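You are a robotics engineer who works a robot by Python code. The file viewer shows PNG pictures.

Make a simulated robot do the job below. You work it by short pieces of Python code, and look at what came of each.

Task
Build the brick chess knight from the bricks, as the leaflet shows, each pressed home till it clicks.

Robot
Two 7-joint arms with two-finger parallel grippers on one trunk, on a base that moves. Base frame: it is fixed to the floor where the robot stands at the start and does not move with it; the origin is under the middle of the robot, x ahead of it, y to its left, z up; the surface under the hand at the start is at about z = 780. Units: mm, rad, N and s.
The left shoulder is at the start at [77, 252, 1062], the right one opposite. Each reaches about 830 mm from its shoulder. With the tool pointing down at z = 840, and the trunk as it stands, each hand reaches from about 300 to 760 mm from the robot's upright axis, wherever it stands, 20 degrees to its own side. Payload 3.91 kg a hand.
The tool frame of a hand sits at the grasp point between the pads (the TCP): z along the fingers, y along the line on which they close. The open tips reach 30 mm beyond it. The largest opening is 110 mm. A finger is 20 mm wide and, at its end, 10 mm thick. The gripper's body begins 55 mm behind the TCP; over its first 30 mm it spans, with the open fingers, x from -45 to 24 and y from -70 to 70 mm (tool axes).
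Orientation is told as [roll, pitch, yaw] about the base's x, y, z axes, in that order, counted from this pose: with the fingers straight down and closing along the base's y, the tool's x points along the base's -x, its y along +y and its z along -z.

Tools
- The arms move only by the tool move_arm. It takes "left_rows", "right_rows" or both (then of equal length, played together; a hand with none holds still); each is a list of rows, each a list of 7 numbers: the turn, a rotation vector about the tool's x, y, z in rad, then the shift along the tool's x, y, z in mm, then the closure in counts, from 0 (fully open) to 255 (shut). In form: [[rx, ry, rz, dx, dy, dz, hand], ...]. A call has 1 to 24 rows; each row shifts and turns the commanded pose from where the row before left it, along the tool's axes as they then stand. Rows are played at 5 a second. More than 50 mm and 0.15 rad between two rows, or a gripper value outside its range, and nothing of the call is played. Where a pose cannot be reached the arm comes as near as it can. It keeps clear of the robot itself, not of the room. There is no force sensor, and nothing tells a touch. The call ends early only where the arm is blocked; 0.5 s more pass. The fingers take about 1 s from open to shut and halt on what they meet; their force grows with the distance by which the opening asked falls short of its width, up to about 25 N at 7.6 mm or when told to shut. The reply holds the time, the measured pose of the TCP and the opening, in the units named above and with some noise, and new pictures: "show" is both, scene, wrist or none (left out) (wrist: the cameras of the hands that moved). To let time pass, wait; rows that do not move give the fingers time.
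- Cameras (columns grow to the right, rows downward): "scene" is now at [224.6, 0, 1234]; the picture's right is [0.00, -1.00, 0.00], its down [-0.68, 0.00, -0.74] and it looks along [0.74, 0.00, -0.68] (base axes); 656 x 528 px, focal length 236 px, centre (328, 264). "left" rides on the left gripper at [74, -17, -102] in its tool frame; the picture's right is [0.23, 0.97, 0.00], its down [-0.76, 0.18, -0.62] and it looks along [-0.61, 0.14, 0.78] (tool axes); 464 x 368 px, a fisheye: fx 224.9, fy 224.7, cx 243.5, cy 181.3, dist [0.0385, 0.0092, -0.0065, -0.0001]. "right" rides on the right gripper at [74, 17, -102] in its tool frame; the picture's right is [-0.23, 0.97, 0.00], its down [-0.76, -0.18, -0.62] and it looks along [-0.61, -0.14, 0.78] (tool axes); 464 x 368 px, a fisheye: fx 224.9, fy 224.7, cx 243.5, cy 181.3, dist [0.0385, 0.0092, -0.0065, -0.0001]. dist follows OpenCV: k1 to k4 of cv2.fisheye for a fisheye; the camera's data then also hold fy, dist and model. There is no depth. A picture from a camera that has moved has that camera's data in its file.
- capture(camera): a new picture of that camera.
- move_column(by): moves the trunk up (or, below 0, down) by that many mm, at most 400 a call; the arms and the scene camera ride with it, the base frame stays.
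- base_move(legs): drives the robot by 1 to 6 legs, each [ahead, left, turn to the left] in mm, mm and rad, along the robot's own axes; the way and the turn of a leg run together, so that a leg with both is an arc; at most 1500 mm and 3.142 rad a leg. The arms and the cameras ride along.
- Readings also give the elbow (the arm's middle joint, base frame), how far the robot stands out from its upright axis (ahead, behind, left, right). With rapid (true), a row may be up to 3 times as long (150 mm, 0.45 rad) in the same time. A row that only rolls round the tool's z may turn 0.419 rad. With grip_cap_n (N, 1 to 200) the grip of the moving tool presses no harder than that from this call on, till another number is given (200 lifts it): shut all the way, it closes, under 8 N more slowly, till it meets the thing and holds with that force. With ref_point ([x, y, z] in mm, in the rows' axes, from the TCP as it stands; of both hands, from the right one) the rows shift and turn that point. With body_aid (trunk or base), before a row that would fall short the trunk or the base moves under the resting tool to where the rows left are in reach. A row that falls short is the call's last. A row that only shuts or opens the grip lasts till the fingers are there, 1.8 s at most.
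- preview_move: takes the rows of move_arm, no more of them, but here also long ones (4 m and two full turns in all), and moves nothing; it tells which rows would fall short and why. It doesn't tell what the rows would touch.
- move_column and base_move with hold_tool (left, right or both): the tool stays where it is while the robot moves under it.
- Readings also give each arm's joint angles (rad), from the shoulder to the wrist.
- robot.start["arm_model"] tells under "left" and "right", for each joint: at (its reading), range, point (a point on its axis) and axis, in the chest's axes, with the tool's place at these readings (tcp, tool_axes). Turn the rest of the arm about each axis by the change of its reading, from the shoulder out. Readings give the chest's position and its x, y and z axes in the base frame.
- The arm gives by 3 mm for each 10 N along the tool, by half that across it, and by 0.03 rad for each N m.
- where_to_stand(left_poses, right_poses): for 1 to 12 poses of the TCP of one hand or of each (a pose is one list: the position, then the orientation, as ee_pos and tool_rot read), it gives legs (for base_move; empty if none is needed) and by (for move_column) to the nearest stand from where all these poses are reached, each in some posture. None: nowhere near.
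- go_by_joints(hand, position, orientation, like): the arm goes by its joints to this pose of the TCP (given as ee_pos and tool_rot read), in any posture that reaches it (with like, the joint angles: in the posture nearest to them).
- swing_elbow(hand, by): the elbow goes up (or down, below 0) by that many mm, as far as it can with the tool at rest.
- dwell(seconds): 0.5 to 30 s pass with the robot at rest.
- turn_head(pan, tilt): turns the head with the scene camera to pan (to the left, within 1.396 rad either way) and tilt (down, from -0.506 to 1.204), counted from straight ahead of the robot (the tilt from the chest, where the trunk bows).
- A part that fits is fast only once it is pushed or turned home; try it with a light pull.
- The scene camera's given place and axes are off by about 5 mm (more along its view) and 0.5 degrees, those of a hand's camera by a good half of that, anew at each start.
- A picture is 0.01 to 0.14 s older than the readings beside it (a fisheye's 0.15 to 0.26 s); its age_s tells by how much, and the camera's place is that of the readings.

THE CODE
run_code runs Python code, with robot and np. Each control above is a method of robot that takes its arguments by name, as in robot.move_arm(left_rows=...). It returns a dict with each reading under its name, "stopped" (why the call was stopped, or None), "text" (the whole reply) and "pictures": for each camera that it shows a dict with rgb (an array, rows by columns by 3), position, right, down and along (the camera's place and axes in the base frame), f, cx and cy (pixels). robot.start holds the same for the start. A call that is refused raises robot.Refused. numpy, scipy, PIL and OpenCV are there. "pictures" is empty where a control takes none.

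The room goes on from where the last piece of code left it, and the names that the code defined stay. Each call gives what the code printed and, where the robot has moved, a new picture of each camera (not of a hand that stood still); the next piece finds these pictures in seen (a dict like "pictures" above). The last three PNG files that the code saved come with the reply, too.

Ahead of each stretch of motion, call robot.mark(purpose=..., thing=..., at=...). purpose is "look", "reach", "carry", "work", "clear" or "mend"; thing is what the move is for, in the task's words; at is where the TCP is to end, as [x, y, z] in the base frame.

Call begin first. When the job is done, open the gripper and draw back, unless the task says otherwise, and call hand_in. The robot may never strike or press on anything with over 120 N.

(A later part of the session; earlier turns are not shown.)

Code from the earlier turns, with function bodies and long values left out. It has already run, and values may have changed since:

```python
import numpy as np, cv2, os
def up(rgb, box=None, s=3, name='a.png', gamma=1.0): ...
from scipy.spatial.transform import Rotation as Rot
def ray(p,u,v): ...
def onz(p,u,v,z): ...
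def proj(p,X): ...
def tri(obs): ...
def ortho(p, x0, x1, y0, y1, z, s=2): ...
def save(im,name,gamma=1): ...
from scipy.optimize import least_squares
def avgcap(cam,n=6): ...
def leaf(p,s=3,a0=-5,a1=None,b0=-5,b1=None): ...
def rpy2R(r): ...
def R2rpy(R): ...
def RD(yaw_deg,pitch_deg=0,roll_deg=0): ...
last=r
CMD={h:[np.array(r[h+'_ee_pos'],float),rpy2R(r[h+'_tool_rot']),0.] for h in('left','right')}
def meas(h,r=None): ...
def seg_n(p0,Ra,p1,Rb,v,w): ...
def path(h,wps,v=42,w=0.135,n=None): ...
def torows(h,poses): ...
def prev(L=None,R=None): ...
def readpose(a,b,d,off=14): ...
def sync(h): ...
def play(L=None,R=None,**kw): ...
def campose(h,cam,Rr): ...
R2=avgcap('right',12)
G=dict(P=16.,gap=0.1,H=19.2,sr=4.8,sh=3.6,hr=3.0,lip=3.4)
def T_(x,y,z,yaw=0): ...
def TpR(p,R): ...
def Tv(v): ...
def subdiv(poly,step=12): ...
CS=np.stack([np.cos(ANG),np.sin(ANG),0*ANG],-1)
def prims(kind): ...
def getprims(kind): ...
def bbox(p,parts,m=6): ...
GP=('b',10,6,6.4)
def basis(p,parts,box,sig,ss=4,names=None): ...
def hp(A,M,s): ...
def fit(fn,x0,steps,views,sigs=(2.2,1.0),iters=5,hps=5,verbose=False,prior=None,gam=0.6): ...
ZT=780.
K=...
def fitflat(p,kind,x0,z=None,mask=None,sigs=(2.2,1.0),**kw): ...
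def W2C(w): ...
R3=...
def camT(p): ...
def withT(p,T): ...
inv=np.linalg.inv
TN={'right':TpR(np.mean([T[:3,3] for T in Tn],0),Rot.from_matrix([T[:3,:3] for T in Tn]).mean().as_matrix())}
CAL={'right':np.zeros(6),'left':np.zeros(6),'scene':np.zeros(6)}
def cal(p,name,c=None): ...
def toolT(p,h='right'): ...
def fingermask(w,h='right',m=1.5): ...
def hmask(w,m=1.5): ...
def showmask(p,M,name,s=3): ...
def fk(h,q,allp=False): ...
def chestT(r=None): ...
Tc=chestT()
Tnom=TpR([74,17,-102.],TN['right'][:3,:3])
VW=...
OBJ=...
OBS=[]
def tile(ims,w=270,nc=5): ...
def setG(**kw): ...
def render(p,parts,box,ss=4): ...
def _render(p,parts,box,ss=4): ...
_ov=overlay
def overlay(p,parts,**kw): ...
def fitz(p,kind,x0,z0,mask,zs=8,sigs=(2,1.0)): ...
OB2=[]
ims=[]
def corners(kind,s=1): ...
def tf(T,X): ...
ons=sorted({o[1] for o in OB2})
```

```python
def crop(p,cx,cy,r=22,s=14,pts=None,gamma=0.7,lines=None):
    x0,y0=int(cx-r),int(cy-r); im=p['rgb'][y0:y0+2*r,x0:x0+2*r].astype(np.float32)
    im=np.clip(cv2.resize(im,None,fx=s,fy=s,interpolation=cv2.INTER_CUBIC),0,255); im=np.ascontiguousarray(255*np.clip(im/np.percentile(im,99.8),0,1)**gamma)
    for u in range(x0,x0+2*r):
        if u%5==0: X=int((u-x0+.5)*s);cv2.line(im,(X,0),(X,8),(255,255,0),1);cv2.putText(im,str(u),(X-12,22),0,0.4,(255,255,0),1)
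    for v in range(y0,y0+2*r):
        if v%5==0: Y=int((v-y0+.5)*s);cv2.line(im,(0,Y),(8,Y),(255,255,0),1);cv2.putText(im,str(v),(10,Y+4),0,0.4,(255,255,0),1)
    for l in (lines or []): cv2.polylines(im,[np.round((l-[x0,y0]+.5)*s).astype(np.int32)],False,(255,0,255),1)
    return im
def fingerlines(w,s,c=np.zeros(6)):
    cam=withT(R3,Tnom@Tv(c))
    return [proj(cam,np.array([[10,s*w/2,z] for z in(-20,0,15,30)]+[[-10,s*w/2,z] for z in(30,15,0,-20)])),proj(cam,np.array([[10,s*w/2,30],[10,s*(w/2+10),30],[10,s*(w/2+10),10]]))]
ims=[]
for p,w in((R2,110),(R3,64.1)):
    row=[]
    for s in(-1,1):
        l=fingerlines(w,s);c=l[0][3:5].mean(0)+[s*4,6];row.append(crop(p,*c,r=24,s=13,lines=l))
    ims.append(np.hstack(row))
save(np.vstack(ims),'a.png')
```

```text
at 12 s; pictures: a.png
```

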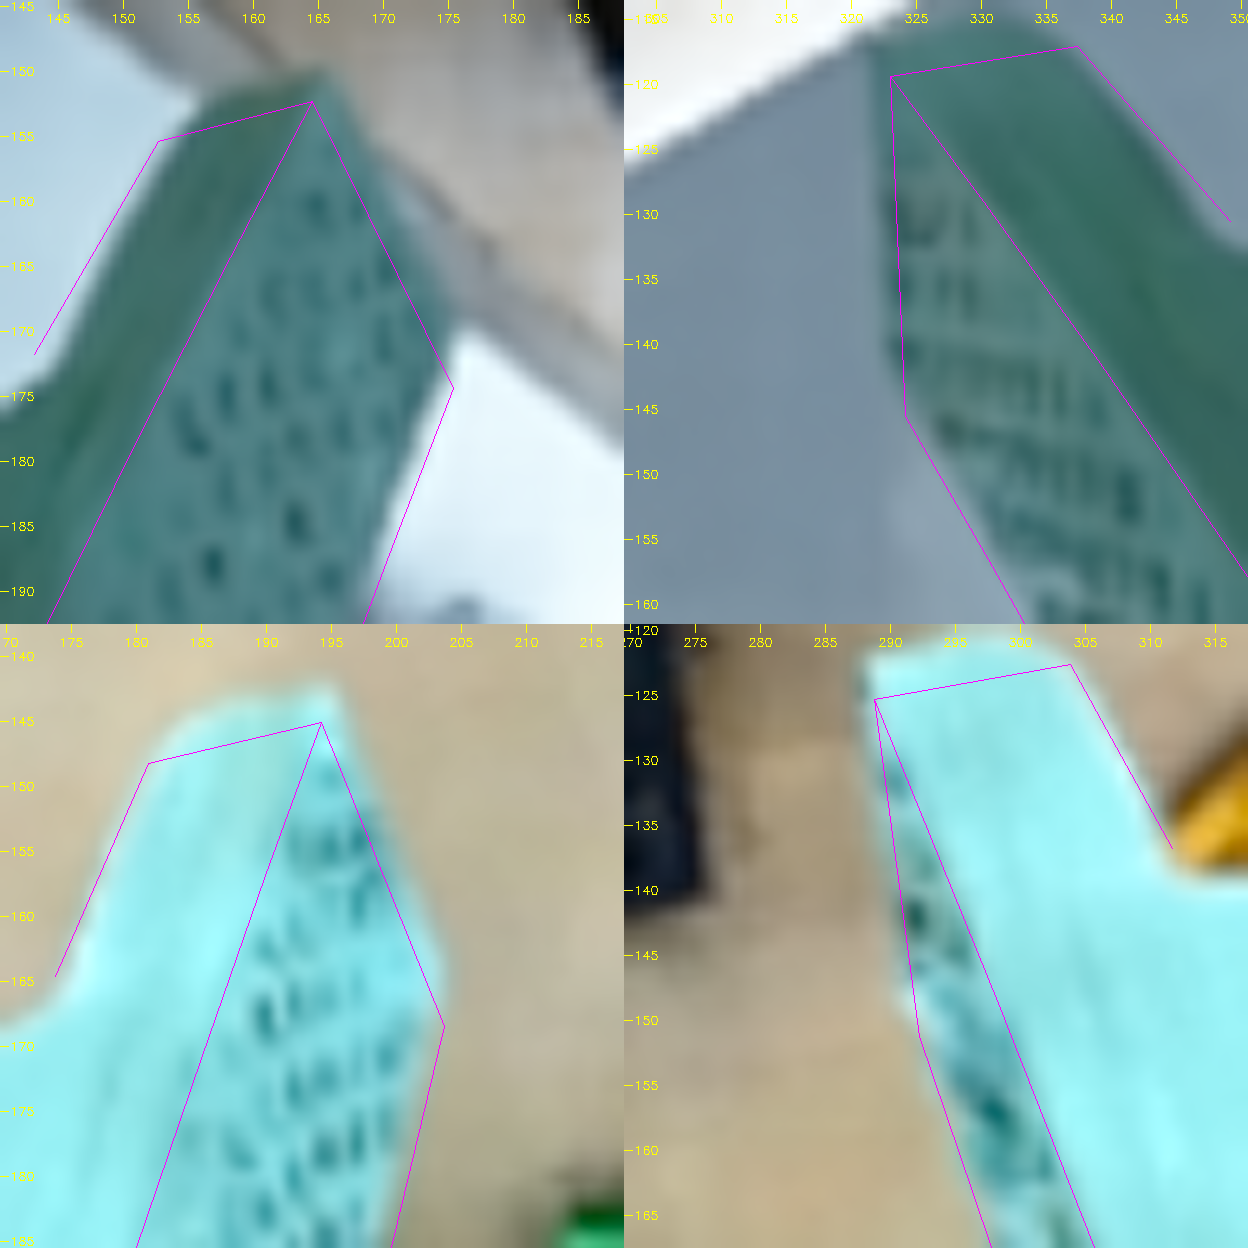

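```python
FO=[(110,-1,10,165.5,149.3),(110,-1,-10,175.7,170.5),(110,1,10,321.3,116.2),(110,1,-10,323,141.7),(64.1,-1,10,195.2,141.9),(64.1,-1,-10,204.6,165.7),(64.1,1,10,287.6,121.8),(64.1,1,-10,291,147.5)]
def BA(src='given',ssd=0.03,fsd=1e-5,vsd=0.01):
    ons=sorted({o[1] for o in OB2}); vns=sorted({o[0] for o in OB2})
    def base(vn):
        p,T,q,w=VW[vn]
        return camT(p) if src=='given' else (T if src=='tcp' else Tc@fk('right',q))@Tnom
    def res(v):
        c=v[:6];z=v[6];s=v[7];fs=v[8];r=[c[:3]/3,c[3:]/0.4,[(s-1)/ssd,(fs-1)/fsd,v[9]/0.5,v[10]/0.5]]
        dv=v[11+3*len(ons):].reshape(-1,3); r.append(dv.ravel()/vsd)
        def cam(p,T):
            q=withT(p,T);q['f']=p['f']*fs;q['fy']=p['fy']*fs;return q
        for vn,on,x in OB2:
            p=VW[vn][0];kind=OBJ[on][0];o=v[11+3*ons.index(on):][:3]
            uv=proj(p,tf(T_(x[0],x[1],x[3],x[2]),corners(kind)))
            e=proj(cam(p,T_(*dv[vns.index(vn)])@base(vn)@Tv(c)),tf(T_(o[0],o[1],z,o[2]),corners(kind,s)))-uv
            r.append(e.ravel()/0.5)
        for w,sg,x,u,vv in FO: r.append((proj(cam(R3,Tnom@Tv(c)),[x+np.sign(x)*v[9],sg*w/2,30+v[10]])-[u,vv])/0.4)
        return np.concatenate(r)
    v0=np.concatenate([np.zeros(6),[777,1,1,0,0]]+[[o[2][:3] for o in OB2 if o[1]==on][0] for on in ons]+[np.zeros(3*len(vns))])
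    r_=least_squares(res,v0,loss='soft_l1');sd=np.sqrt(np.diag(inv(r_.jac.T@r_.jac)))
    print(src,ssd,fsd,round(r_.cost,1),r_.x[:11].round(3).tolist(),sd[:9].round(3).tolist(),'g',r_.x[11+3*ons.index('g'):][:3].round(1),'k',r_.x[11+3*ons.index('k24b'):][:3].round(1))
    return r_.x
np.set_printoptions(suppress=True,linewidth=200)
for src in('given','tcp'):
    for ssd,fsd in((1e-5,1e-5),(.03,1e-5),(1e-5,.02),(.03,.02)): v=BA(src,ssd,fsd)
```

```text
given 1e-05 1e-05 53.8 [-0.199, 5.178, -9.178, -0.411, -0.027, 0.372, 785.455, 1.0, 1.0, 0.144, -5.181] [0.406, 1.016, 0.77, 0.093, 0.075, 0.095, 1.353, 0.0, 0.0] g [ 558.5 -151.8  -68.3] k [675.9 -66.3  35.4]
given 0.03 1e-05 52.6 [-0.316, 4.569, -8.642, -0.361, -0.032, 0.301, 783.749, 1.005, 1.0, 0.147, -3.848] [0.437, 1.186, 0.905, 0.097, 0.075, 0.108, 1.893, 0.003, 0.0] g [ 558.3 -151.8  -68.2] k [675.9 -66.1  35.5]
given 1e-05 0.02 52.9 [-0.125, 4.858, -7.305, -0.426, -0.041, 0.356, 785.2, 1.0, 0.994, 0.107, -4.841] [0.359, 1.003, 1.58, 0.096, 0.074, 0.095, 1.308, 0.0, 0.005] g [ 558.4 -151.8  -68.3] k [675.9 -66.3  35.5]
given 0.03 0.02 50.7 [-0.106, 4.154, -5.783, -0.357, -0.072, 0.246, 783.076, 1.008, 0.99, 0.088, -3.327] [0.392, 1.096, 1.693, 0.099, 0.079, 0.11, 1.739, 0.004, 0.005] g [ 558.1 -151.9  -68.1] k [675.7 -66.2  35.6]
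tcp 1e-05 1e-05 60.1 [-0.38, 3.591, -6.586, -0.313, 0.058, 0.662, 783.104, 1.0, 1.0, 0.19, -2.392] [0.373, 0.974, 0.77, 0.096, 0.079, 0.105, 1.271, 0.0, 0.0] g [ 557.4 -149.2  -68.5] k [675.8 -63.8  35.2]
tcp 0.03 1e-05 59.0 [-0.383, 3.589, -6.438, -0.237, 0.04, 0.597, 782.0, 1.005, 1.0, 0.183, -1.982] [0.403, 0.983, 0.78, 0.107, 0.081, 0.111, 1.515, 0.004, 0.0] g [ 557.2 -149.3  -68.5] k [675.7 -63.8  35.3]
tcp 1e-05 0.02 60.1 [-0.381, 3.579, -6.54, -0.314, 0.058, 0.662, 783.091, 1.0, 1.0, 0.189, -2.377] [0.375, 1.083, 1.855, 0.098, 0.079, 0.106, 1.348, 0.0, 0.005] g [ 557.4 -149.2  -68.5] k [675.8 -63.8  35.2]
tcp 0.03 0.02 58.8 [-0.376, 3.372, -5.46, -0.235, 0.034, 0.58, 781.633, 1.006, 0.997, 0.165, -1.669] [0.384, 1.012, 1.824, 0.107, 0.081, 0.113, 1.569, 0.004, 0.005] g [ 557.1 -149.3  -68.4] k [675.6 -63.8  35.3]
at 12 s; pictures: none, as the robot has not moved
```

```python
for src in('given','tcp'):
    for ssd,fsd in((1e-5,1e-5),(.03,1e-5),(1e-5,.02)):
        v=BA(src,ssd,fsd,1.5);print('   ',v[-12:].round(1).reshape(4,3).tolist())
```

```text
given 1e-05 1e-05 26.4 [0.054, 2.005, -2.502, -0.291, -0.014, 0.167, 779.092, 1.0, 1.0, -0.063, -0.03] [0.507, 0.516, 0.607, 0.146, 0.167, 0.133, 1.392, 0.0, 0.0] g [ 558.5 -151.5  -68.1] k [675.3 -65.6  35.6]
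    [[1.2, -0.3, -0.8], [-0.2, 0.3, 0.4], [-3.8, -1.5, -1.0], [0.7, 1.4, 1.7]]
given 0.03 1e-05 26.0 [0.035, 2.061, -2.543, -0.27, -0.009, 0.163, 777.808, 1.005, 1.0, -0.06, -0.025] [0.512, 0.521, 0.612, 0.149, 0.17, 0.133, 2.028, 0.006, 0.0] g [ 558.7 -151.4  -68.1] k [676.  -65.1  35.6]
    [[0.6, -0.1, -0.5], [-0.4, -0.1, 0.3], [-3.1, -1.4, -1.0], [1.7, 2.0, 1.4]]
given 1e-05 0.02 26.2 [-0.035, 1.99, -3.187, -0.296, 0.013, 0.175, 778.632, 1.0, 1.004, -0.056, -0.026] [0.527, 0.52, 1.184, 0.148, 0.173, 0.134, 1.546, 0.0, 0.006] g [ 558.8 -151.4  -68.1] k [675.6 -65.5  35.6]
    [[1.0, -0.3, -0.6], [-0.3, 0.3, 0.5], [-3.9, -1.6, -1.1], [1.1, 1.5, 1.4]]
tcp 1e-05 1e-05 25.6 [0.121, 1.671, -2.433, -0.401, -0.032, 0.187, 779.782, 1.0, 1.0, -0.059, 0.01] [0.487, 0.516, 0.597, 0.148, 0.158, 0.13, 1.32, 0.0, 0.0] g [ 557.6 -150.1  -68.1] k [674.7 -64.3  35.5]
    [[0.2, 0.5, -1.3], [1.0, -0.1, -0.3], [-4.0, -0.3, 0.1], [0.4, -0.1, 2.0]]
tcp 0.03 1e-05 25.0 [0.146, 1.762, -2.486, -0.368, -0.044, 0.182, 778.49, 1.005, 1.0, -0.055, 0.012] [0.49, 0.524, 0.605, 0.151, 0.16, 0.131, 1.908, 0.006, 0.0] g [ 557.8 -150.2  -68.1] k [675.3 -64.   35.5]
    [[-0.4, 0.6, -1.0], [0.8, -0.7, -0.4], [-3.3, -0.3, 0.1], [1.4, 0.3, 1.7]]
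tcp 1e-05 0.02 25.3 [0.033, 1.673, -3.143, -0.4, -0.006, 0.195, 779.341, 1.0, 1.004, -0.052, 0.012] [0.5, 0.519, 1.163, 0.148, 0.161, 0.131, 1.445, 0.0, 0.006] g [ 557.9 -150.   -68.1] k [674.9 -64.2  35.5]
    [[-0.1, 0.5, -1.2], [0.9, -0.1, -0.2], [-4.2, -0.4, -0.0], [0.8, 0.0, 1.8]]
at 12 s; pictures: none, as the robot has not moved
```

```python
CAL['right']=np.array([0.1,1.8,-2.5,-0.35,-0.02,0.18]); TN['right']=Tnom
def look(n=10,h='right'):
    p=avgcap(h,n); T=TpR(*meas(h)); q=withT(p,T@TN[h]@Tv(CAL[h])); q['tool']=T; q['given']=camT(p); q['w']=last[h+'_gripper_width']; q['q']=last[h+'_joint angles']
    q['cmd']=TpR(CMD[h][0],CMD[h][1]); q['mask']=hmask(q['w']) if h=='right' else None
    return q
ZT=779.
def goal(p,yaw,h='right',R=None):
    """command that should make the reading equal the wanted pose, from the present offset"""
    pm,Rm=meas(h); R=RD(yaw) if R is None else R
    return np.array(p,float)+(CMD[h][0]-pm), CMD[h][1]@Rm.T@R
V=look()
def fitmulti(V,objs,z0,zs=2.5,sigs=(2,1.0)):
    xx=np.concatenate([[z0]]+[o[1][:3] for o in objs])
    fn=lambda x:[(V,[('o',o[0],T_(x[1+3*i],x[2+3*i],x[0],x[3+3*i]))]) for i,o in enumerate(objs)]
    x,sd,q=fit(fn,xx,[1]+[.4,.4,1]*len(objs),[dict(mask=V['mask'],free=[0,1+3*i,2+3*i,3+3*i]) for i in range(len(objs))],sigs=sigs,iters=7,prior=(xx,[zs]+[50]*3*len(objs)))
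    print('z',x[0].round(2),sd[0].round(2),x[1:].reshape(-1,3).round(2).tolist(),q)
    return x,[overlay(*s,s=7,both=False) for s in fn(x)]
x,ims=fitmulti(V,[(K['k24'],[674.3,-64.2,35.5]),(K['b22'],[757,-153,-11]),(K['b22'],[767,-77,15]),(GP,[557.5,-150,-68.1])],778)
save(tile(ims,340,4),'a.png')
```

```text
z 776.32 0.23 [[673.86, -64.48, 35.53], [756.85, -156.23, -11.48], [767.36, -78.24, 14.78], [556.49, -150.76, -68.32]] [0.84, 0.85, 0.72, 0.73]
at 12 s; pictures: a.png
```

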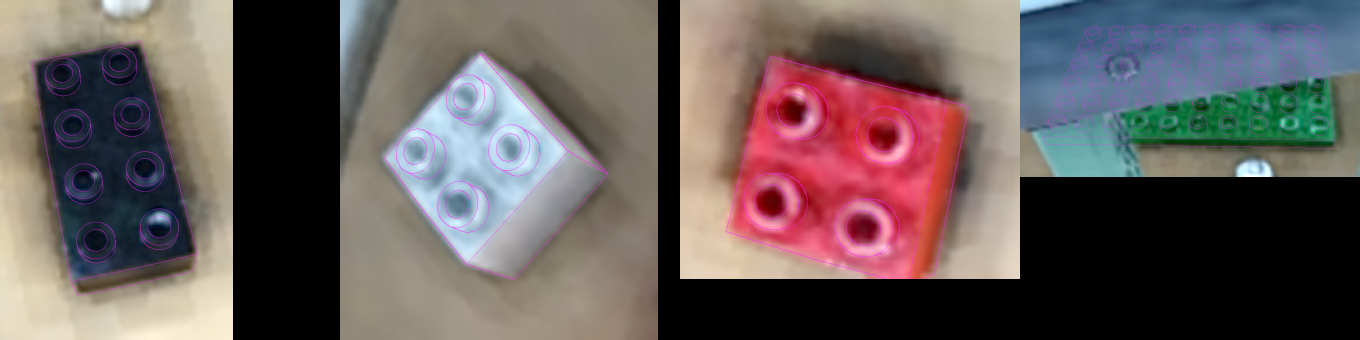

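```python
pg,Rg=goal([674.3,-64.2,815],35.5-180)
play(R=path('right',[(pg+[0,0,22],Rg,W2C(54)),(pg,Rg,W2C(46),14)]))
V=look()
x,ims=fitmulti(V,[(K['k24'],[674.3,-64.2,35.5])],777)
print((inv(V['tool'])@T_(x[1],x[2],x[0],x[3]))[:3,3].round(2), (V['given']@inv(Tnom))[:3,3]-V['tool'][:3,3])
save(overlay(V,[('o',K['k24'],T_(x[1],x[2],x[0],x[3]))],s=7),'a.png')
```

```text
right t 13.7 pos [673.6 -64.6 815.7] err [ 0.1  0.9 -1.1] rpy [   0.     0.1 -144.7] rerr [ 0.13  0.02 -0.16] w 46.1 q [2.035, -0.003, -1.552, 0.625, -1.646, 1.501, 0.012]
z 776.84 0.17 [[673.32, -65.4, 35.82]] [0.67]
[-0.77  0.49 38.86] [ 0.86220524 -0.46359781 -0.14925452]
at 14 s; pictures: scene, right, a.png
```

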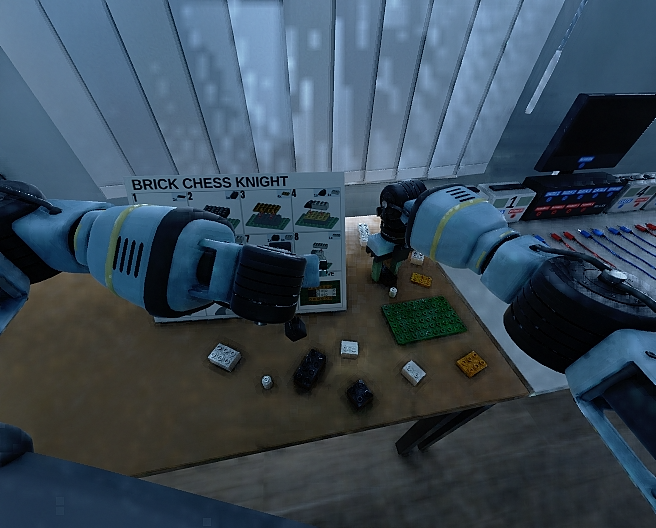

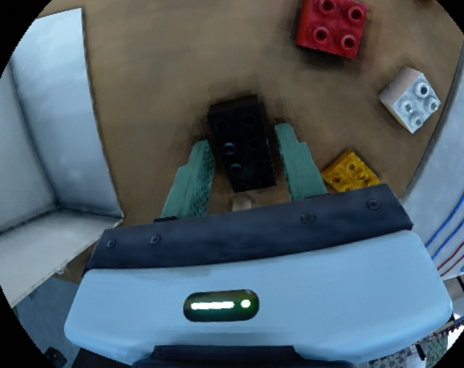

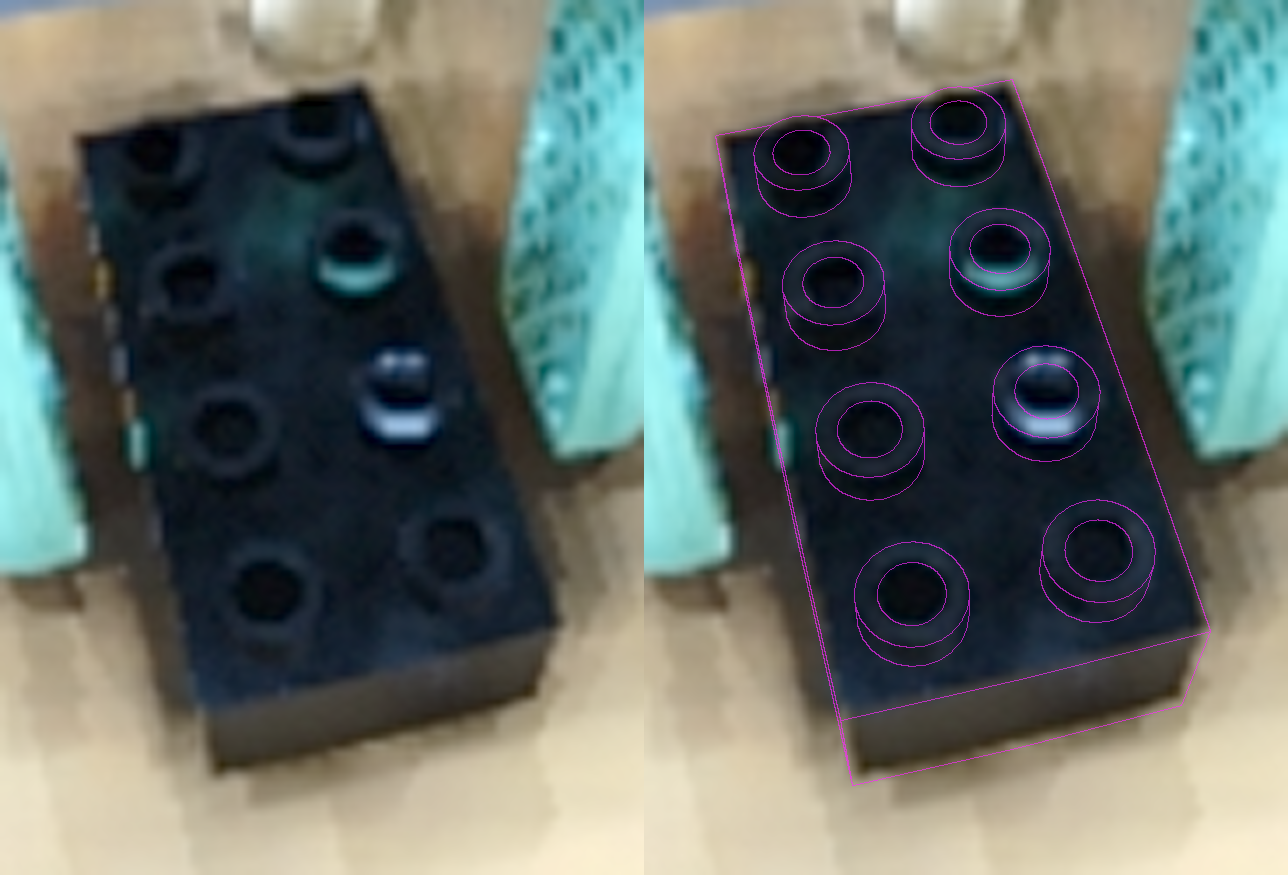

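```python
def grip(g,h='right',**kw):
    return play(**{('R' if h=='right' else 'L'):[(CMD[h][0],CMD[h][1],g)]},**kw)
Vpre=V
grip(255)
V=look(14)
for gam in(0.6,1.0,1.6,2.2):
    def fn(x):
        pp=dict(Vpre);pp['G']=dict(gap=x[4])
        return [(pp,[('o',K['k24'],T_(x[0],x[1],x[3],x[2]))])]
    x,sd,q=fit(fn,[673.3,-65.4,35.8,777,.1],[.3,.3,.7,1,.3],[dict(mask=Vpre['mask'])],sigs=(1.5,1.),iters=8,gam=gam);print(gam,x.round(2),sd.round(2),q)
save(overlay(V,[('o',K['k24'],T_(673.3,-65.2,777,35.4))],s=7),'a.png')
```

```text
right t 14.2 pos [673.5 -64.4 815.4] err [ 0.   1.1 -1.4] rpy [   0.1    0.1 -144.3] rerr [ 0.03 -0.05  0.3 ] w 30.5 q [2.035, -0.003, -1.552, 0.625, -1.646, 1.501, 0.007]
0.6 [674.13 -65.09  35.89 778.38   0.64] [0.12 0.07 0.11 0.23 0.06] [0.67]
1.0 [675.   -64.75  35.88 779.45   0.62] [0.12 0.07 0.12 0.24 0.06] [0.64]
1.6 [676.21 -64.38  35.94 781.23   0.69] [0.12 0.07 0.13 0.24 0.06] [0.62]
2.2 [674.63 -64.39  36.54 779.57   0.22] [0.11 0.07 0.13 0.23 0.06] [0.63]
at 14 s; pictures: scene, right, a.png
```

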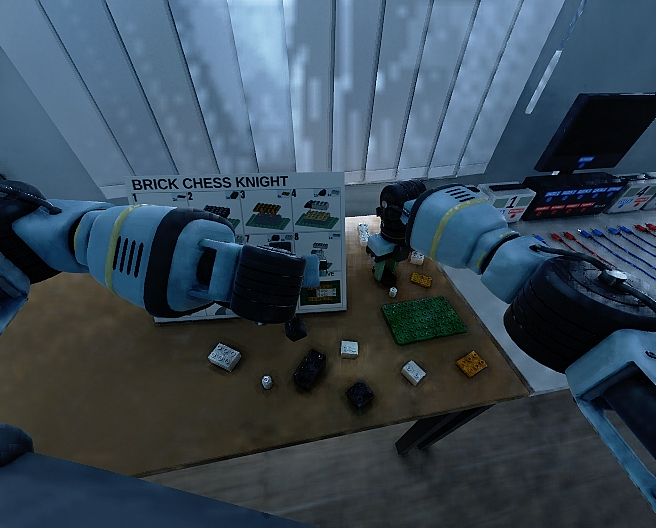

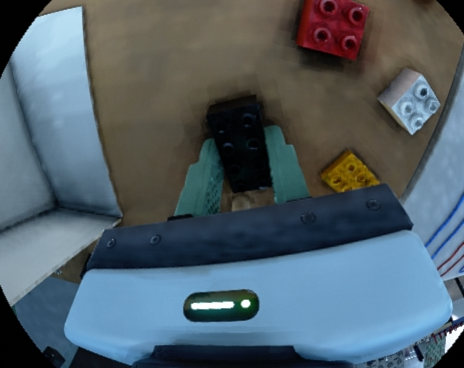

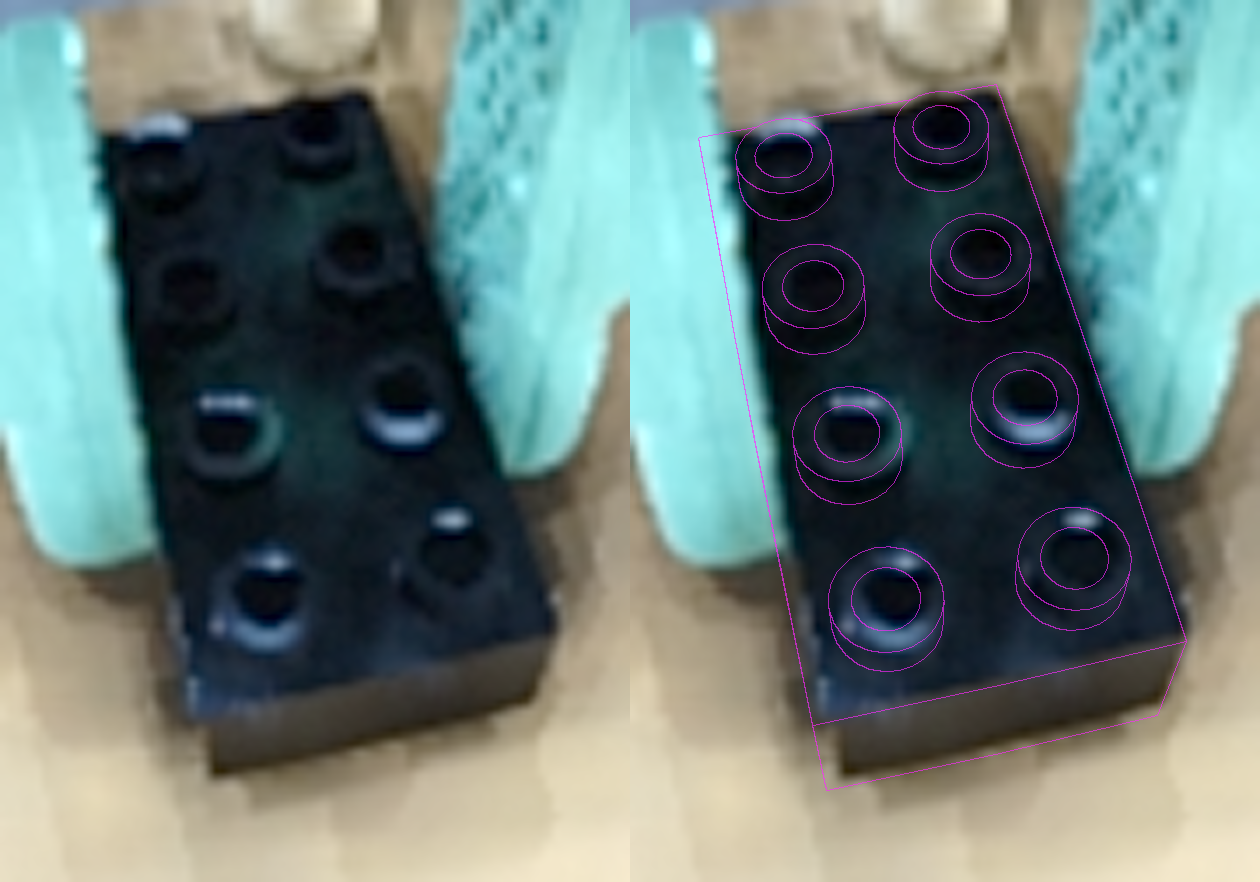

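```python
G.update(gap=0.45)
Vheld=[V]
TG=T_(557.3,-150.3,778,-68.2)   # green plate, x along its 10 columns
def slot(c,r,z,yaw=0): return TG@T_((c-4.5)*16,(r-2.5)*16,z,yaw)
Ts=slot(6.5,2.5,6.4,90)
p0=CMD['right'][0].copy()
pg,Rg=goal([Ts[0,3],Ts[1,3],Ts[2,3]+37.5+12],-158.2)
robot.mark(purpose="carry",thing="black 2x4 brick",at=[float(Ts[0,3]),float(Ts[1,3]),822.])
play(R=path('right',[(p0+[0,0,14],None,255),(p0+[-8,-10,40],None,255),(pg+[10,12,22],Rg,255),(pg,Rg,255,15)]))
V=look(14)
Th=TpR([0,0,37.5],np.diag([-1.,1,-1]))
save(overlay(V,[('g',GP,TG),('H',K['k24'],V['tool']@Th)],s=4,both=False),'a.png')
```

```text
right t 16.3 pos [ 568.8 -181.1  835.1] err [-0.4  0.  -0.2] rpy [   0.1   -0.1 -158.1] rerr [-0.12  0.02  0.42] w 30.5 q [2.068, 0.599, -1.576, 1.559, -1.625, 1.531, 0.581]
at 16 s; pictures: scene, right, a.png
```

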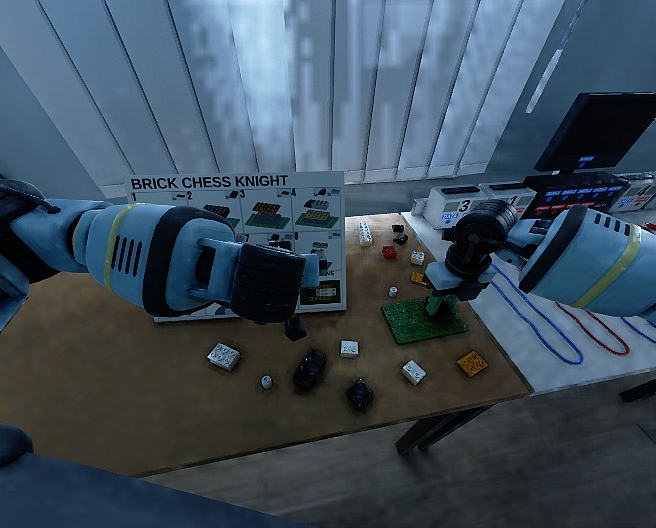

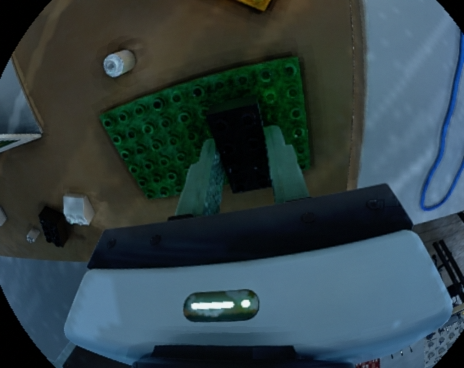

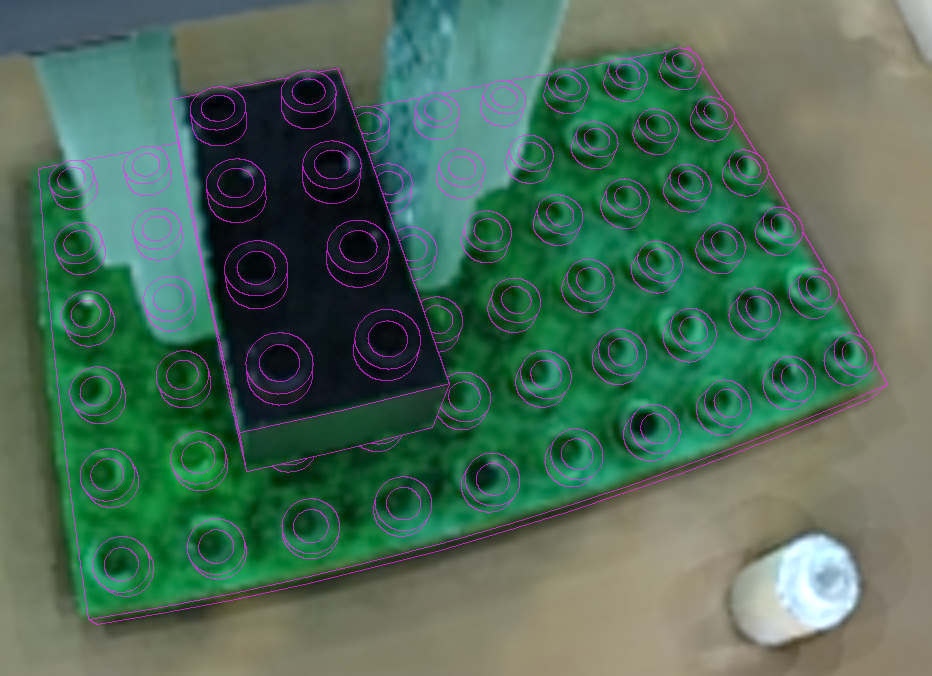

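```python
FLIP=np.diag([-1.,1,-1])
def heldT(h,spin=0):
    # h: x,y,z in tool frame of the brick's bottom centre, yaw, tilt about y, tilt about x
    return TpR(h[:3],Rot.from_euler('xyz',[h[5],h[4],-h[3]],degrees=True).as_matrix()@FLIP)@T_(0,0,0,spin)
def fitheld(Vs,kind,h0,spin=0,pr=(3,1,1.5,1,1,.3),gam=0.8,sigs=(1.6,1.0),masks=None):
    fn=lambda x:[(V,[('H',kind,V['tool']@heldT(x,spin))]) for V in Vs]
    x,sd,q=fit(fn,h0,[.3,.3,.8,.7,1.5,1.5],[dict(mask=V['mask'] if masks is None else masks[i]) for i,V in enumerate(Vs)],sigs=sigs,iters=7,prior=(h0,pr),gam=gam)
    return x,sd,q
def partmask(V,parts,d=3):
    lab,nm=render(dict(V,nohalo=1),parts,(0,0,464,368),1); return cv2.dilate((lab>0).astype(np.uint8),np.ones((2*d+1,2*d+1),np.uint8))
def T2x(T): return np.array([T[0,3],T[1,3],T[2,3],np.degrees(np.arctan2(T[1,0],T[0,0]))])
BUILT=[]   # (name,kind,T in plate frame)
def scene(Tg,built=None): return [('og',GP,Tg)]+[(n,k,Tg@T) for n,k,T in (BUILT if built is None else built)]
def fitplate(V,Tg0,held=None,pr=(5,5,3,2),gam=0.8,sigs=(1.8,1.0),tilt=1e-3,built=None,extra=None):
    M=V['mask'].copy()
    if held is not None: M*=1-partmask(V,[held],3)
    if extra is not None: M*=extra
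    x0=np.r_[T2x(Tg0),0,0]
    Tx=lambda x:T_(*x[:4])@Tv([0,0,0,x[4],x[5],0])
    x,sd,q=fit(lambda x:[(V,scene(Tx(x),built))],x0,[.3,.3,.6,.3,.6,.6],[dict(mask=M)],sigs=sigs,iters=6,prior=(x0,list(pr)+[tilt,tilt]),gam=gam)
    return Tx(x),x,sd,q
for gam in(.6,1):
    for Vs in([V],Vheld):
        h,sd,q=fitheld(Vs,K['k24'],[0,0,37.5,0,0,0],gam=gam);print('held',gam,h.round(2),sd.round(2),q)
    for tilt in(1e-3,1):
        Tg,x,sd,q=fitplate(V,TG,('H',K['k24'],V['tool']@heldT(h)),gam=gam,tilt=tilt);print('plate',gam,x.round(2),sd.round(2),q)
h,sd,q=fitheld([V]+Vheld,K['k24'],[0,0,37.5,0,0,0]);print(h.round(2))
Tg,x,sd,q=fitplate(V,TG,('H',K['k24'],V['tool']@heldT(h)))
o=overlay(V,scene(Tg)+[('H',K['k24'],V['tool']@heldT(h))],s=6,both=False);save(o,'a.png')
save(overlay(V,scene(Tg),s=6)[:,:o.shape[1]],'b.png')
```

```text
held 0.6 [-0.46 -0.34 38.04  0.3   0.22  0.1 ] [0.24 0.11 0.34 0.16 0.28 0.25] [0.64]
held 0.6 [ 0.08 -0.2  37.4   0.18  0.49  0.05] [0.18 0.13 0.3  0.16 0.28 0.26] [0.71]
plate 0.6 [ 556.3  -152.57  776.95  -67.66   -0.     -0.  ] [0.05 0.04 0.09 0.03 0.   0.  ] [0.67]
plate 0.6 [ 555.77 -152.31  776.04  -67.78   -0.44    0.52] [0.05 0.04 0.12 0.04 0.13 0.1 ] [0.67]
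held 1 [-0.03 -0.4  37.52  0.22  0.71  0.12] [0.22 0.12 0.31 0.16 0.28 0.26] [0.62]
held 1 [ 0.6  -0.24 36.82  0.02  0.77  0.11] [0.13 0.11 0.25 0.17 0.3  0.26] [0.72]
plate 1 [ 556.54 -152.58  777.24  -67.63   -0.      0.  ] [0.04 0.04 0.09 0.03 0.   0.  ] [0.69]
plate 1 [ 555.71 -152.13  775.56  -67.82   -0.47    1.03] [0.05 0.04 0.11 0.03 0.12 0.09] [0.69]
[-0.06 -0.4  37.59  0.19  0.53  0.15]
at 16 s; pictures: a.png, b.png
```

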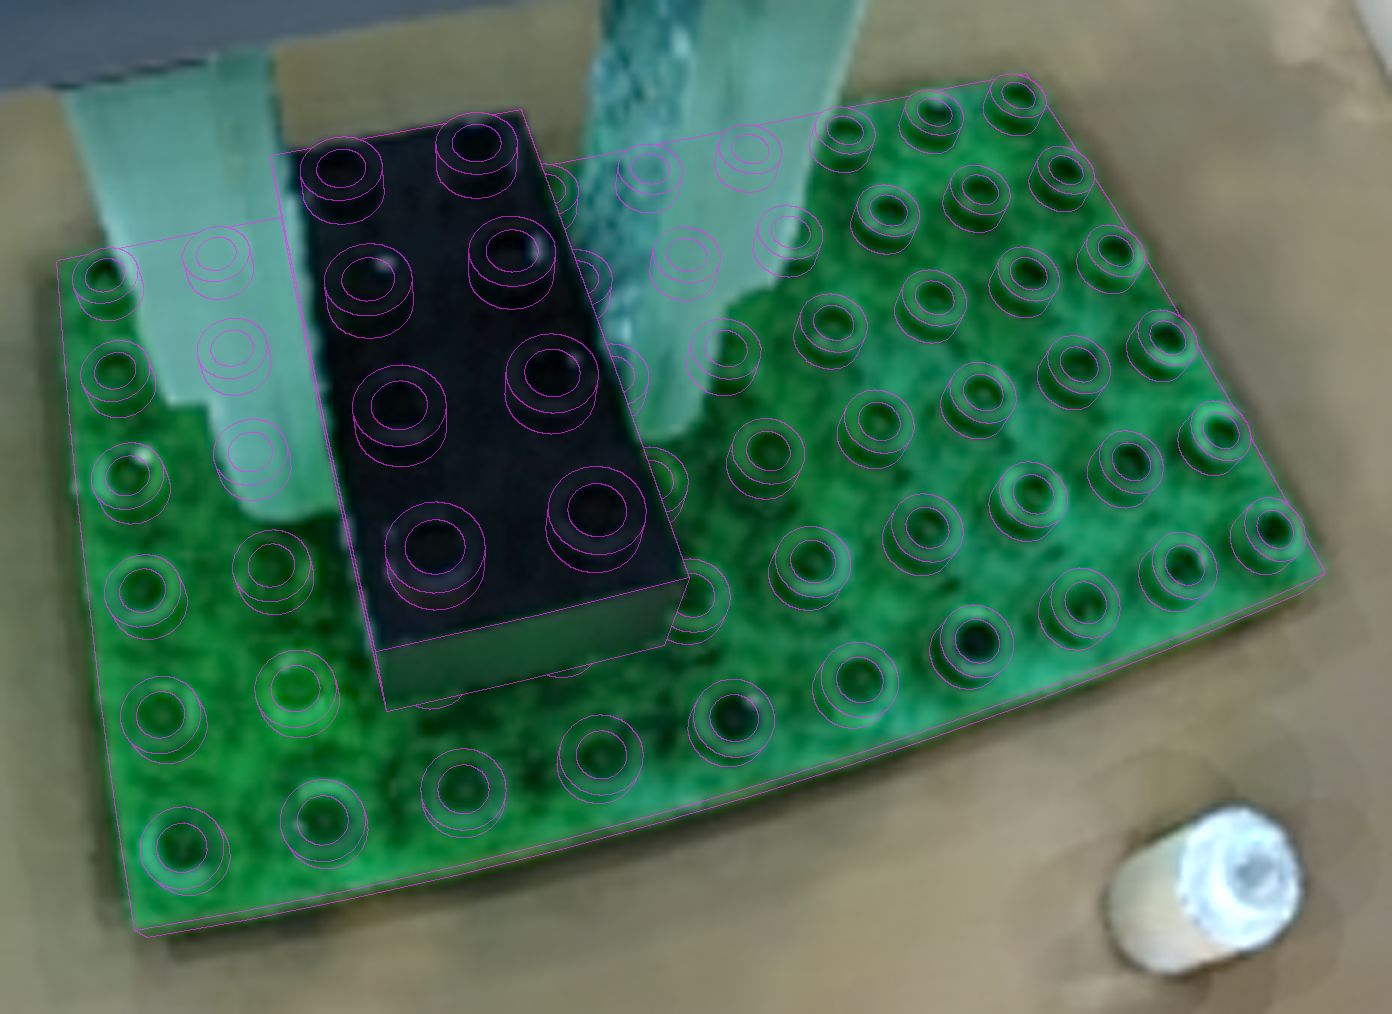

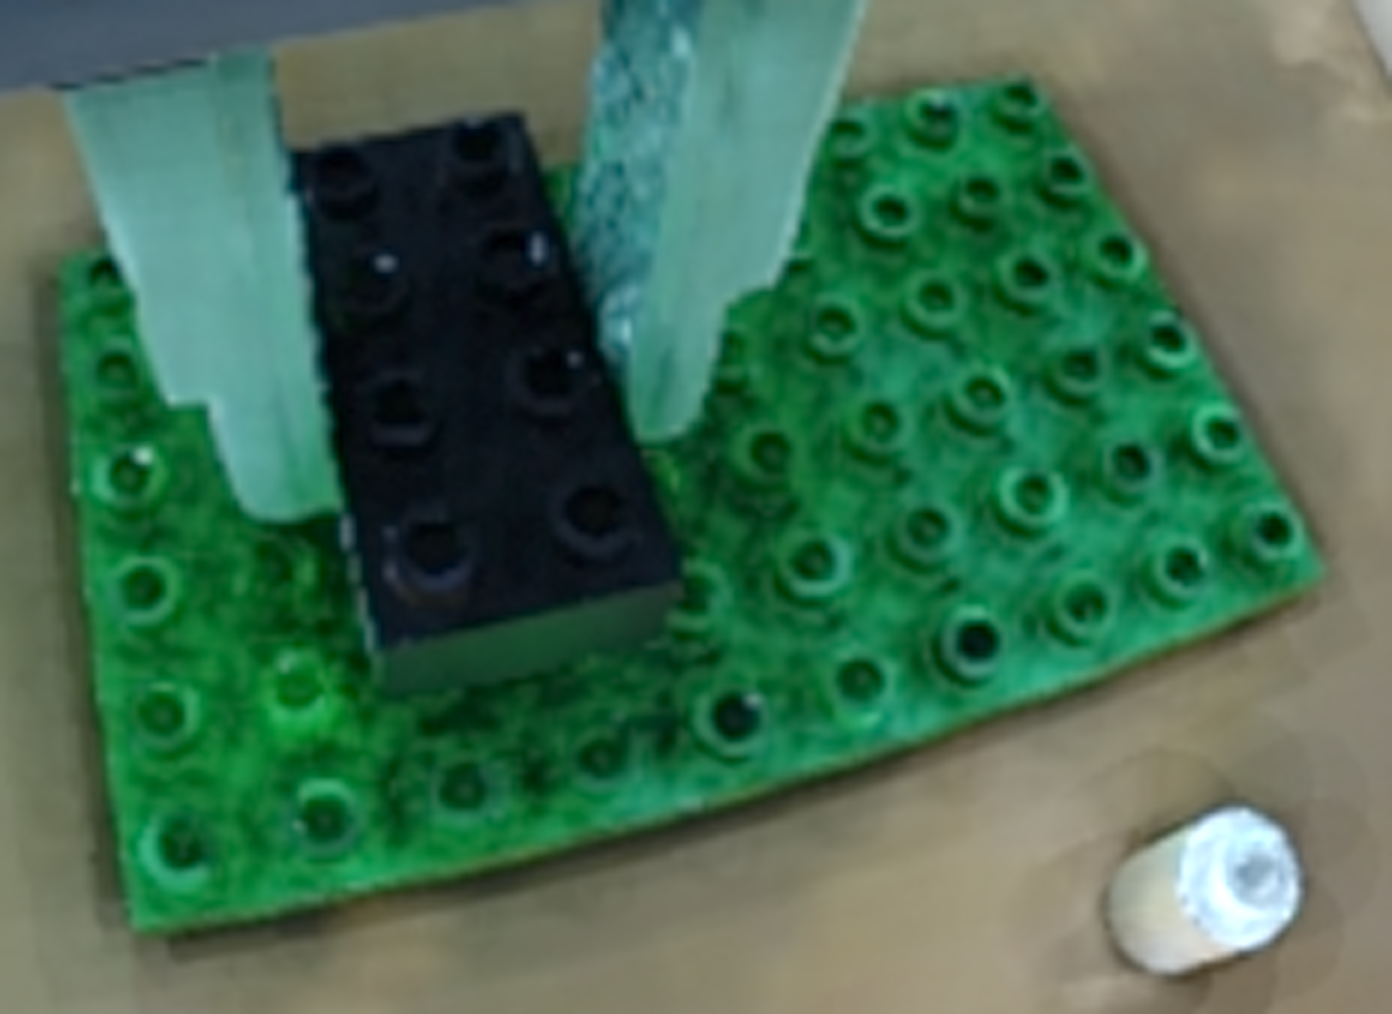

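```python
TG=Tg
def offs(Th,Ts):
    D=inv(Ts)@Th; return np.r_[D[:3,3],np.degrees(Rot.from_matrix(D[:3,:3]).as_rotvec())[[2,0,1]]]
def spinfix(Th,Ts):
    D=inv(Ts)@Th
    return Ts if D[0,0]>0 else Ts@T_(0,0,0,180)
def aim(V,h,Ts,dz,spin=0,level=0.,lat=(0,0)):
    """commanded pose which puts the held brick dz above its slot"""
    Th=V['tool']@heldT(h,spin); Ts=spinfix(Th,Ts); o=offs(Th,Ts)
    want=Ts@T_(lat[0],lat[1],dz)@Tv([0,0,0,o[4]*(1-level),o[5]*(1-level),0])
    Tt=want@inv(heldT(h,spin))
    return Tt[:3,3]+(V['cmd'][:3,3]-V['tool'][:3,3]), V['cmd'][:3,:3]@V['tool'][:3,:3].T@Tt[:3,:3], o
Ts=slot(6.5,2.5,6.4,90)
pg,Rg,o=aim(V,h,Ts,6.5);print(o.round(2))
play(R=path('right',[(pg,Rg,255,5)]))
Vheld.append(V);V=look(14)
h,sd,q=fitheld([V]+Vheld,K['k24'],h*[1,1,1,1,0,0]);print(h.round(2))
TG,x,sd,q=fitplate(V,TG,('H',K['k24'],V['tool']@heldT(h)));print(x.round(2),q)
Ts=slot(6.5,2.5,6.4,90);pg,Rg,o=aim(V,h,Ts,6.5);print(o.round(2))
print((V['given']@inv(Tnom))[:3,3]-V['tool'][:3,3],(Vheld[-1]['given']@inv(Tnom))[:3,3]-Vheld[-1]['tool'][:3,3])
save(overlay(V,scene(TG)+[('H',K['k24'],V['tool']@heldT(h))],s=6,box=(180,70,300,205)),'a.png')
```

```text
[-0.49 -1.23 14.02 -0.23 -0.03  0.42]
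right t 16.9 pos [ 569.1 -182.6  826.3] err [-0.1 -0.2 -1.5] rpy [   0.1   -0.2 -158.1] rerr [-0.16  0.13  0.19] w 30.5 q [2.058, 0.597, -1.581, 1.552, -1.634, 1.52, 0.574]
[-0.17 -0.44 37.76  0.22  0.55  0.25]
[ 557.04 -153.31  773.73  -67.68   -0.      0.  ] [0.71]
[ 0.29 -0.69  8.41 -0.18 -0.14  0.32]
[-0.9147699   1.62152597  1.07042646] [-1.61413286  0.95164479 -0.5945514 ]
at 17 s; pictures: scene, right, a.png
```

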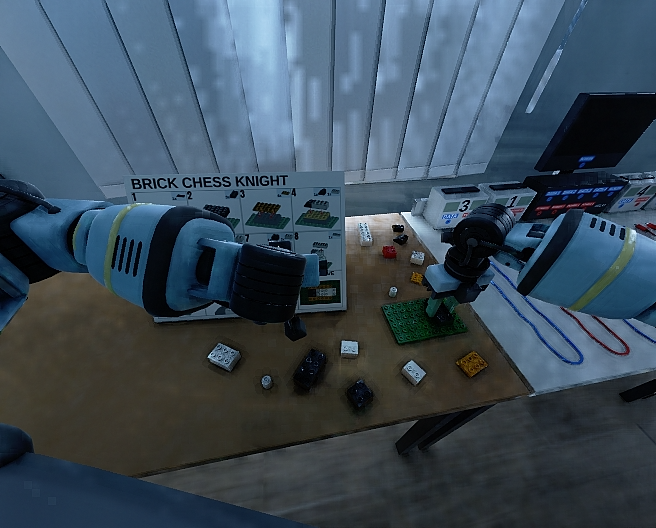

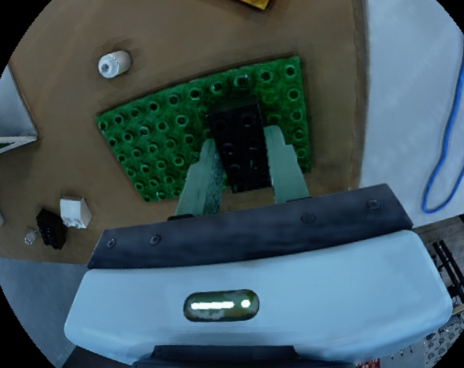

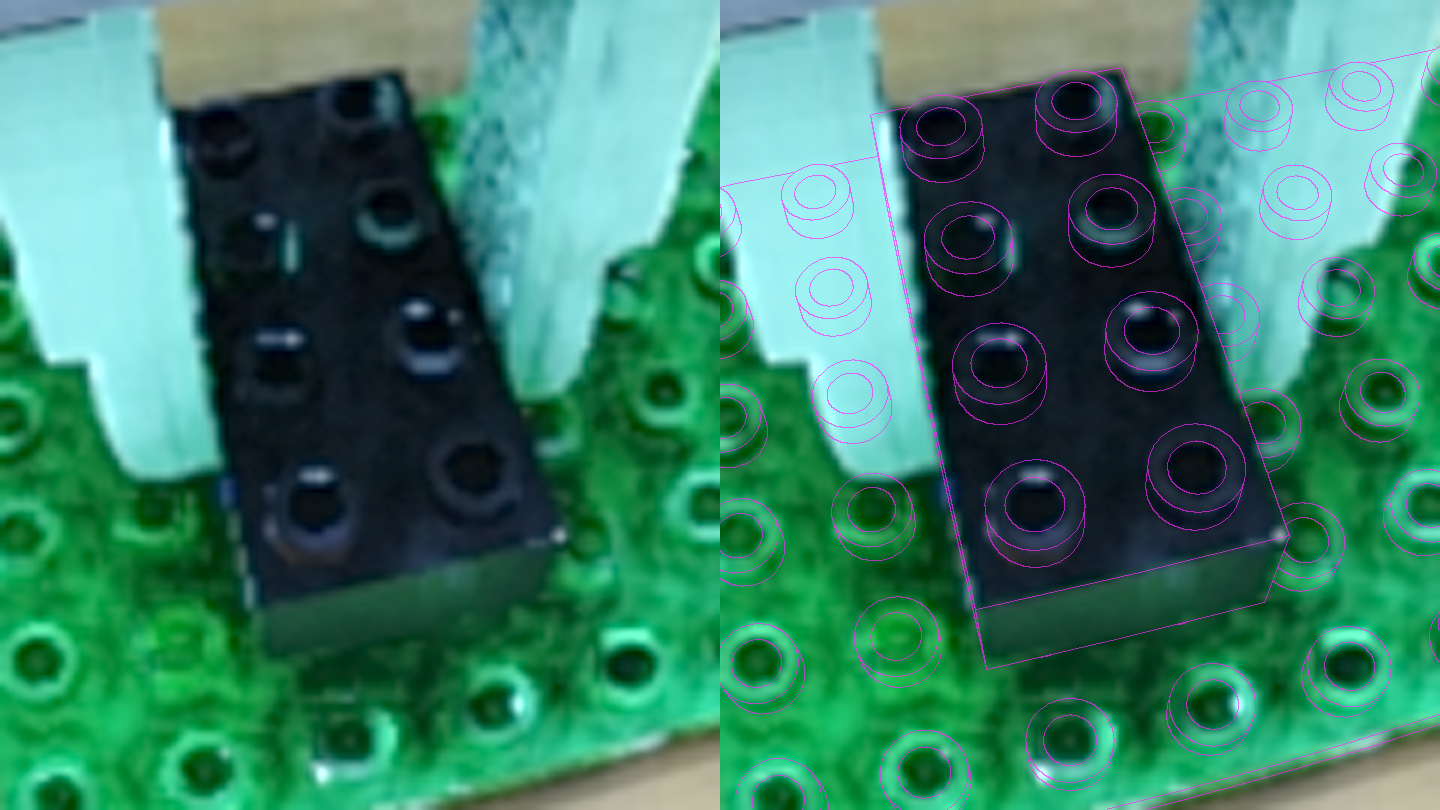

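```python
V2=look(14)
print(np.abs(V2['rgb']-V['rgb']).mean(),V2['age_s'],V['age_s'],V['sd'],V2['sd'],V2['given'][:3,3],V['given'][:3,3])
Tg2,x,sd,q=fitplate(V2,TG,('H',K['k24'],V2['tool']@heldT(h)));print(x.round(2),q)
Tg2,x,sd,q=fitplate(V2,TG@T_(0,0,3),('H',K['k24'],V2['tool']@heldT(h)));print(x.round(2),q)
for W_ in Vheld+[V]:
    print('cmd',W_['cmd'][:3,3].round(1),'read',W_['tool'][:3,3],'cam',(W_['given']@inv(Tnom))[:3,3].round(1),'fk',(Tc@fk('right',W_['q']))[:3,3].round(1))
print(last['text'])
save(overlay(V2,scene(Tg2),s=6,both=False),'a.png')
```

```text
1.5311153 0.206 0.206 3.6952012 4.742376 [ 643.9 -168.8  928.8] [ 643.9 -168.8  928.8]
[ 557.05 -153.3   773.73  -67.68   -0.      0.  ] [0.7]
[ 557.05 -153.32  773.74  -67.68   -0.      0.  ] [0.7]
cmd [673.5 -65.5 816.8] read [673.5 -64.4 815.4] cam [674.5 -65.7 816.2] fk [673.5 -65.1 815.5]
cmd [ 569.2 -181.1  835.3] read [ 568.8 -181.1  835.1] cam [ 567.2 -180.1  834.5] fk [ 567.9 -181.   837. ]
cmd [ 569.2 -182.4  827.8] read [ 569.1 -182.6  826.3] cam [ 568.2 -181.   827.4] fk [ 569.  -181.6  830.3]
t: 16.9
left_ee_pos: [521.5, 137.4, 926.1]
left_tool_rot: [-0.002, -0.89, 0.251]
left_gripper_width: 109.8
left_joint angles: [2.176, 0.574, -1.662, 2.227, -2.435, 1.778, -1.299]
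left_elbow: [371.8, 407.5, 1070.8]
right_ee_pos: [569.1, -182.6, 826.3]
right_tool_rot: [0.002, -0.004, -2.759]
right_gripper_width: 30.5
right_joint angles: [2.058, 0.597, -1.581, 1.552, -1.634, 1.52, 0.574]
right_elbow: [364.4, -414.3, 1036.2]
right joints allow a turn about the tool's z of: [2.443, -3.491]
trunk travel left (down, up): [-325.0, 189.0]
robot x, y, heading: [0.3, 0.2, 0.0]
stands out: [668.0, 312.0, 471.0, 482.0]
chest position: [61.0, -0.8, 1069.9]
chest axes: [[0.8444, 0.0, -0.5357], [0.0, 1.0, 0.0], [0.5357, 0.0, 0.8444]]
head pan, tilt: [0.175, 0.756]
at 17 s; pictures: a.png
```

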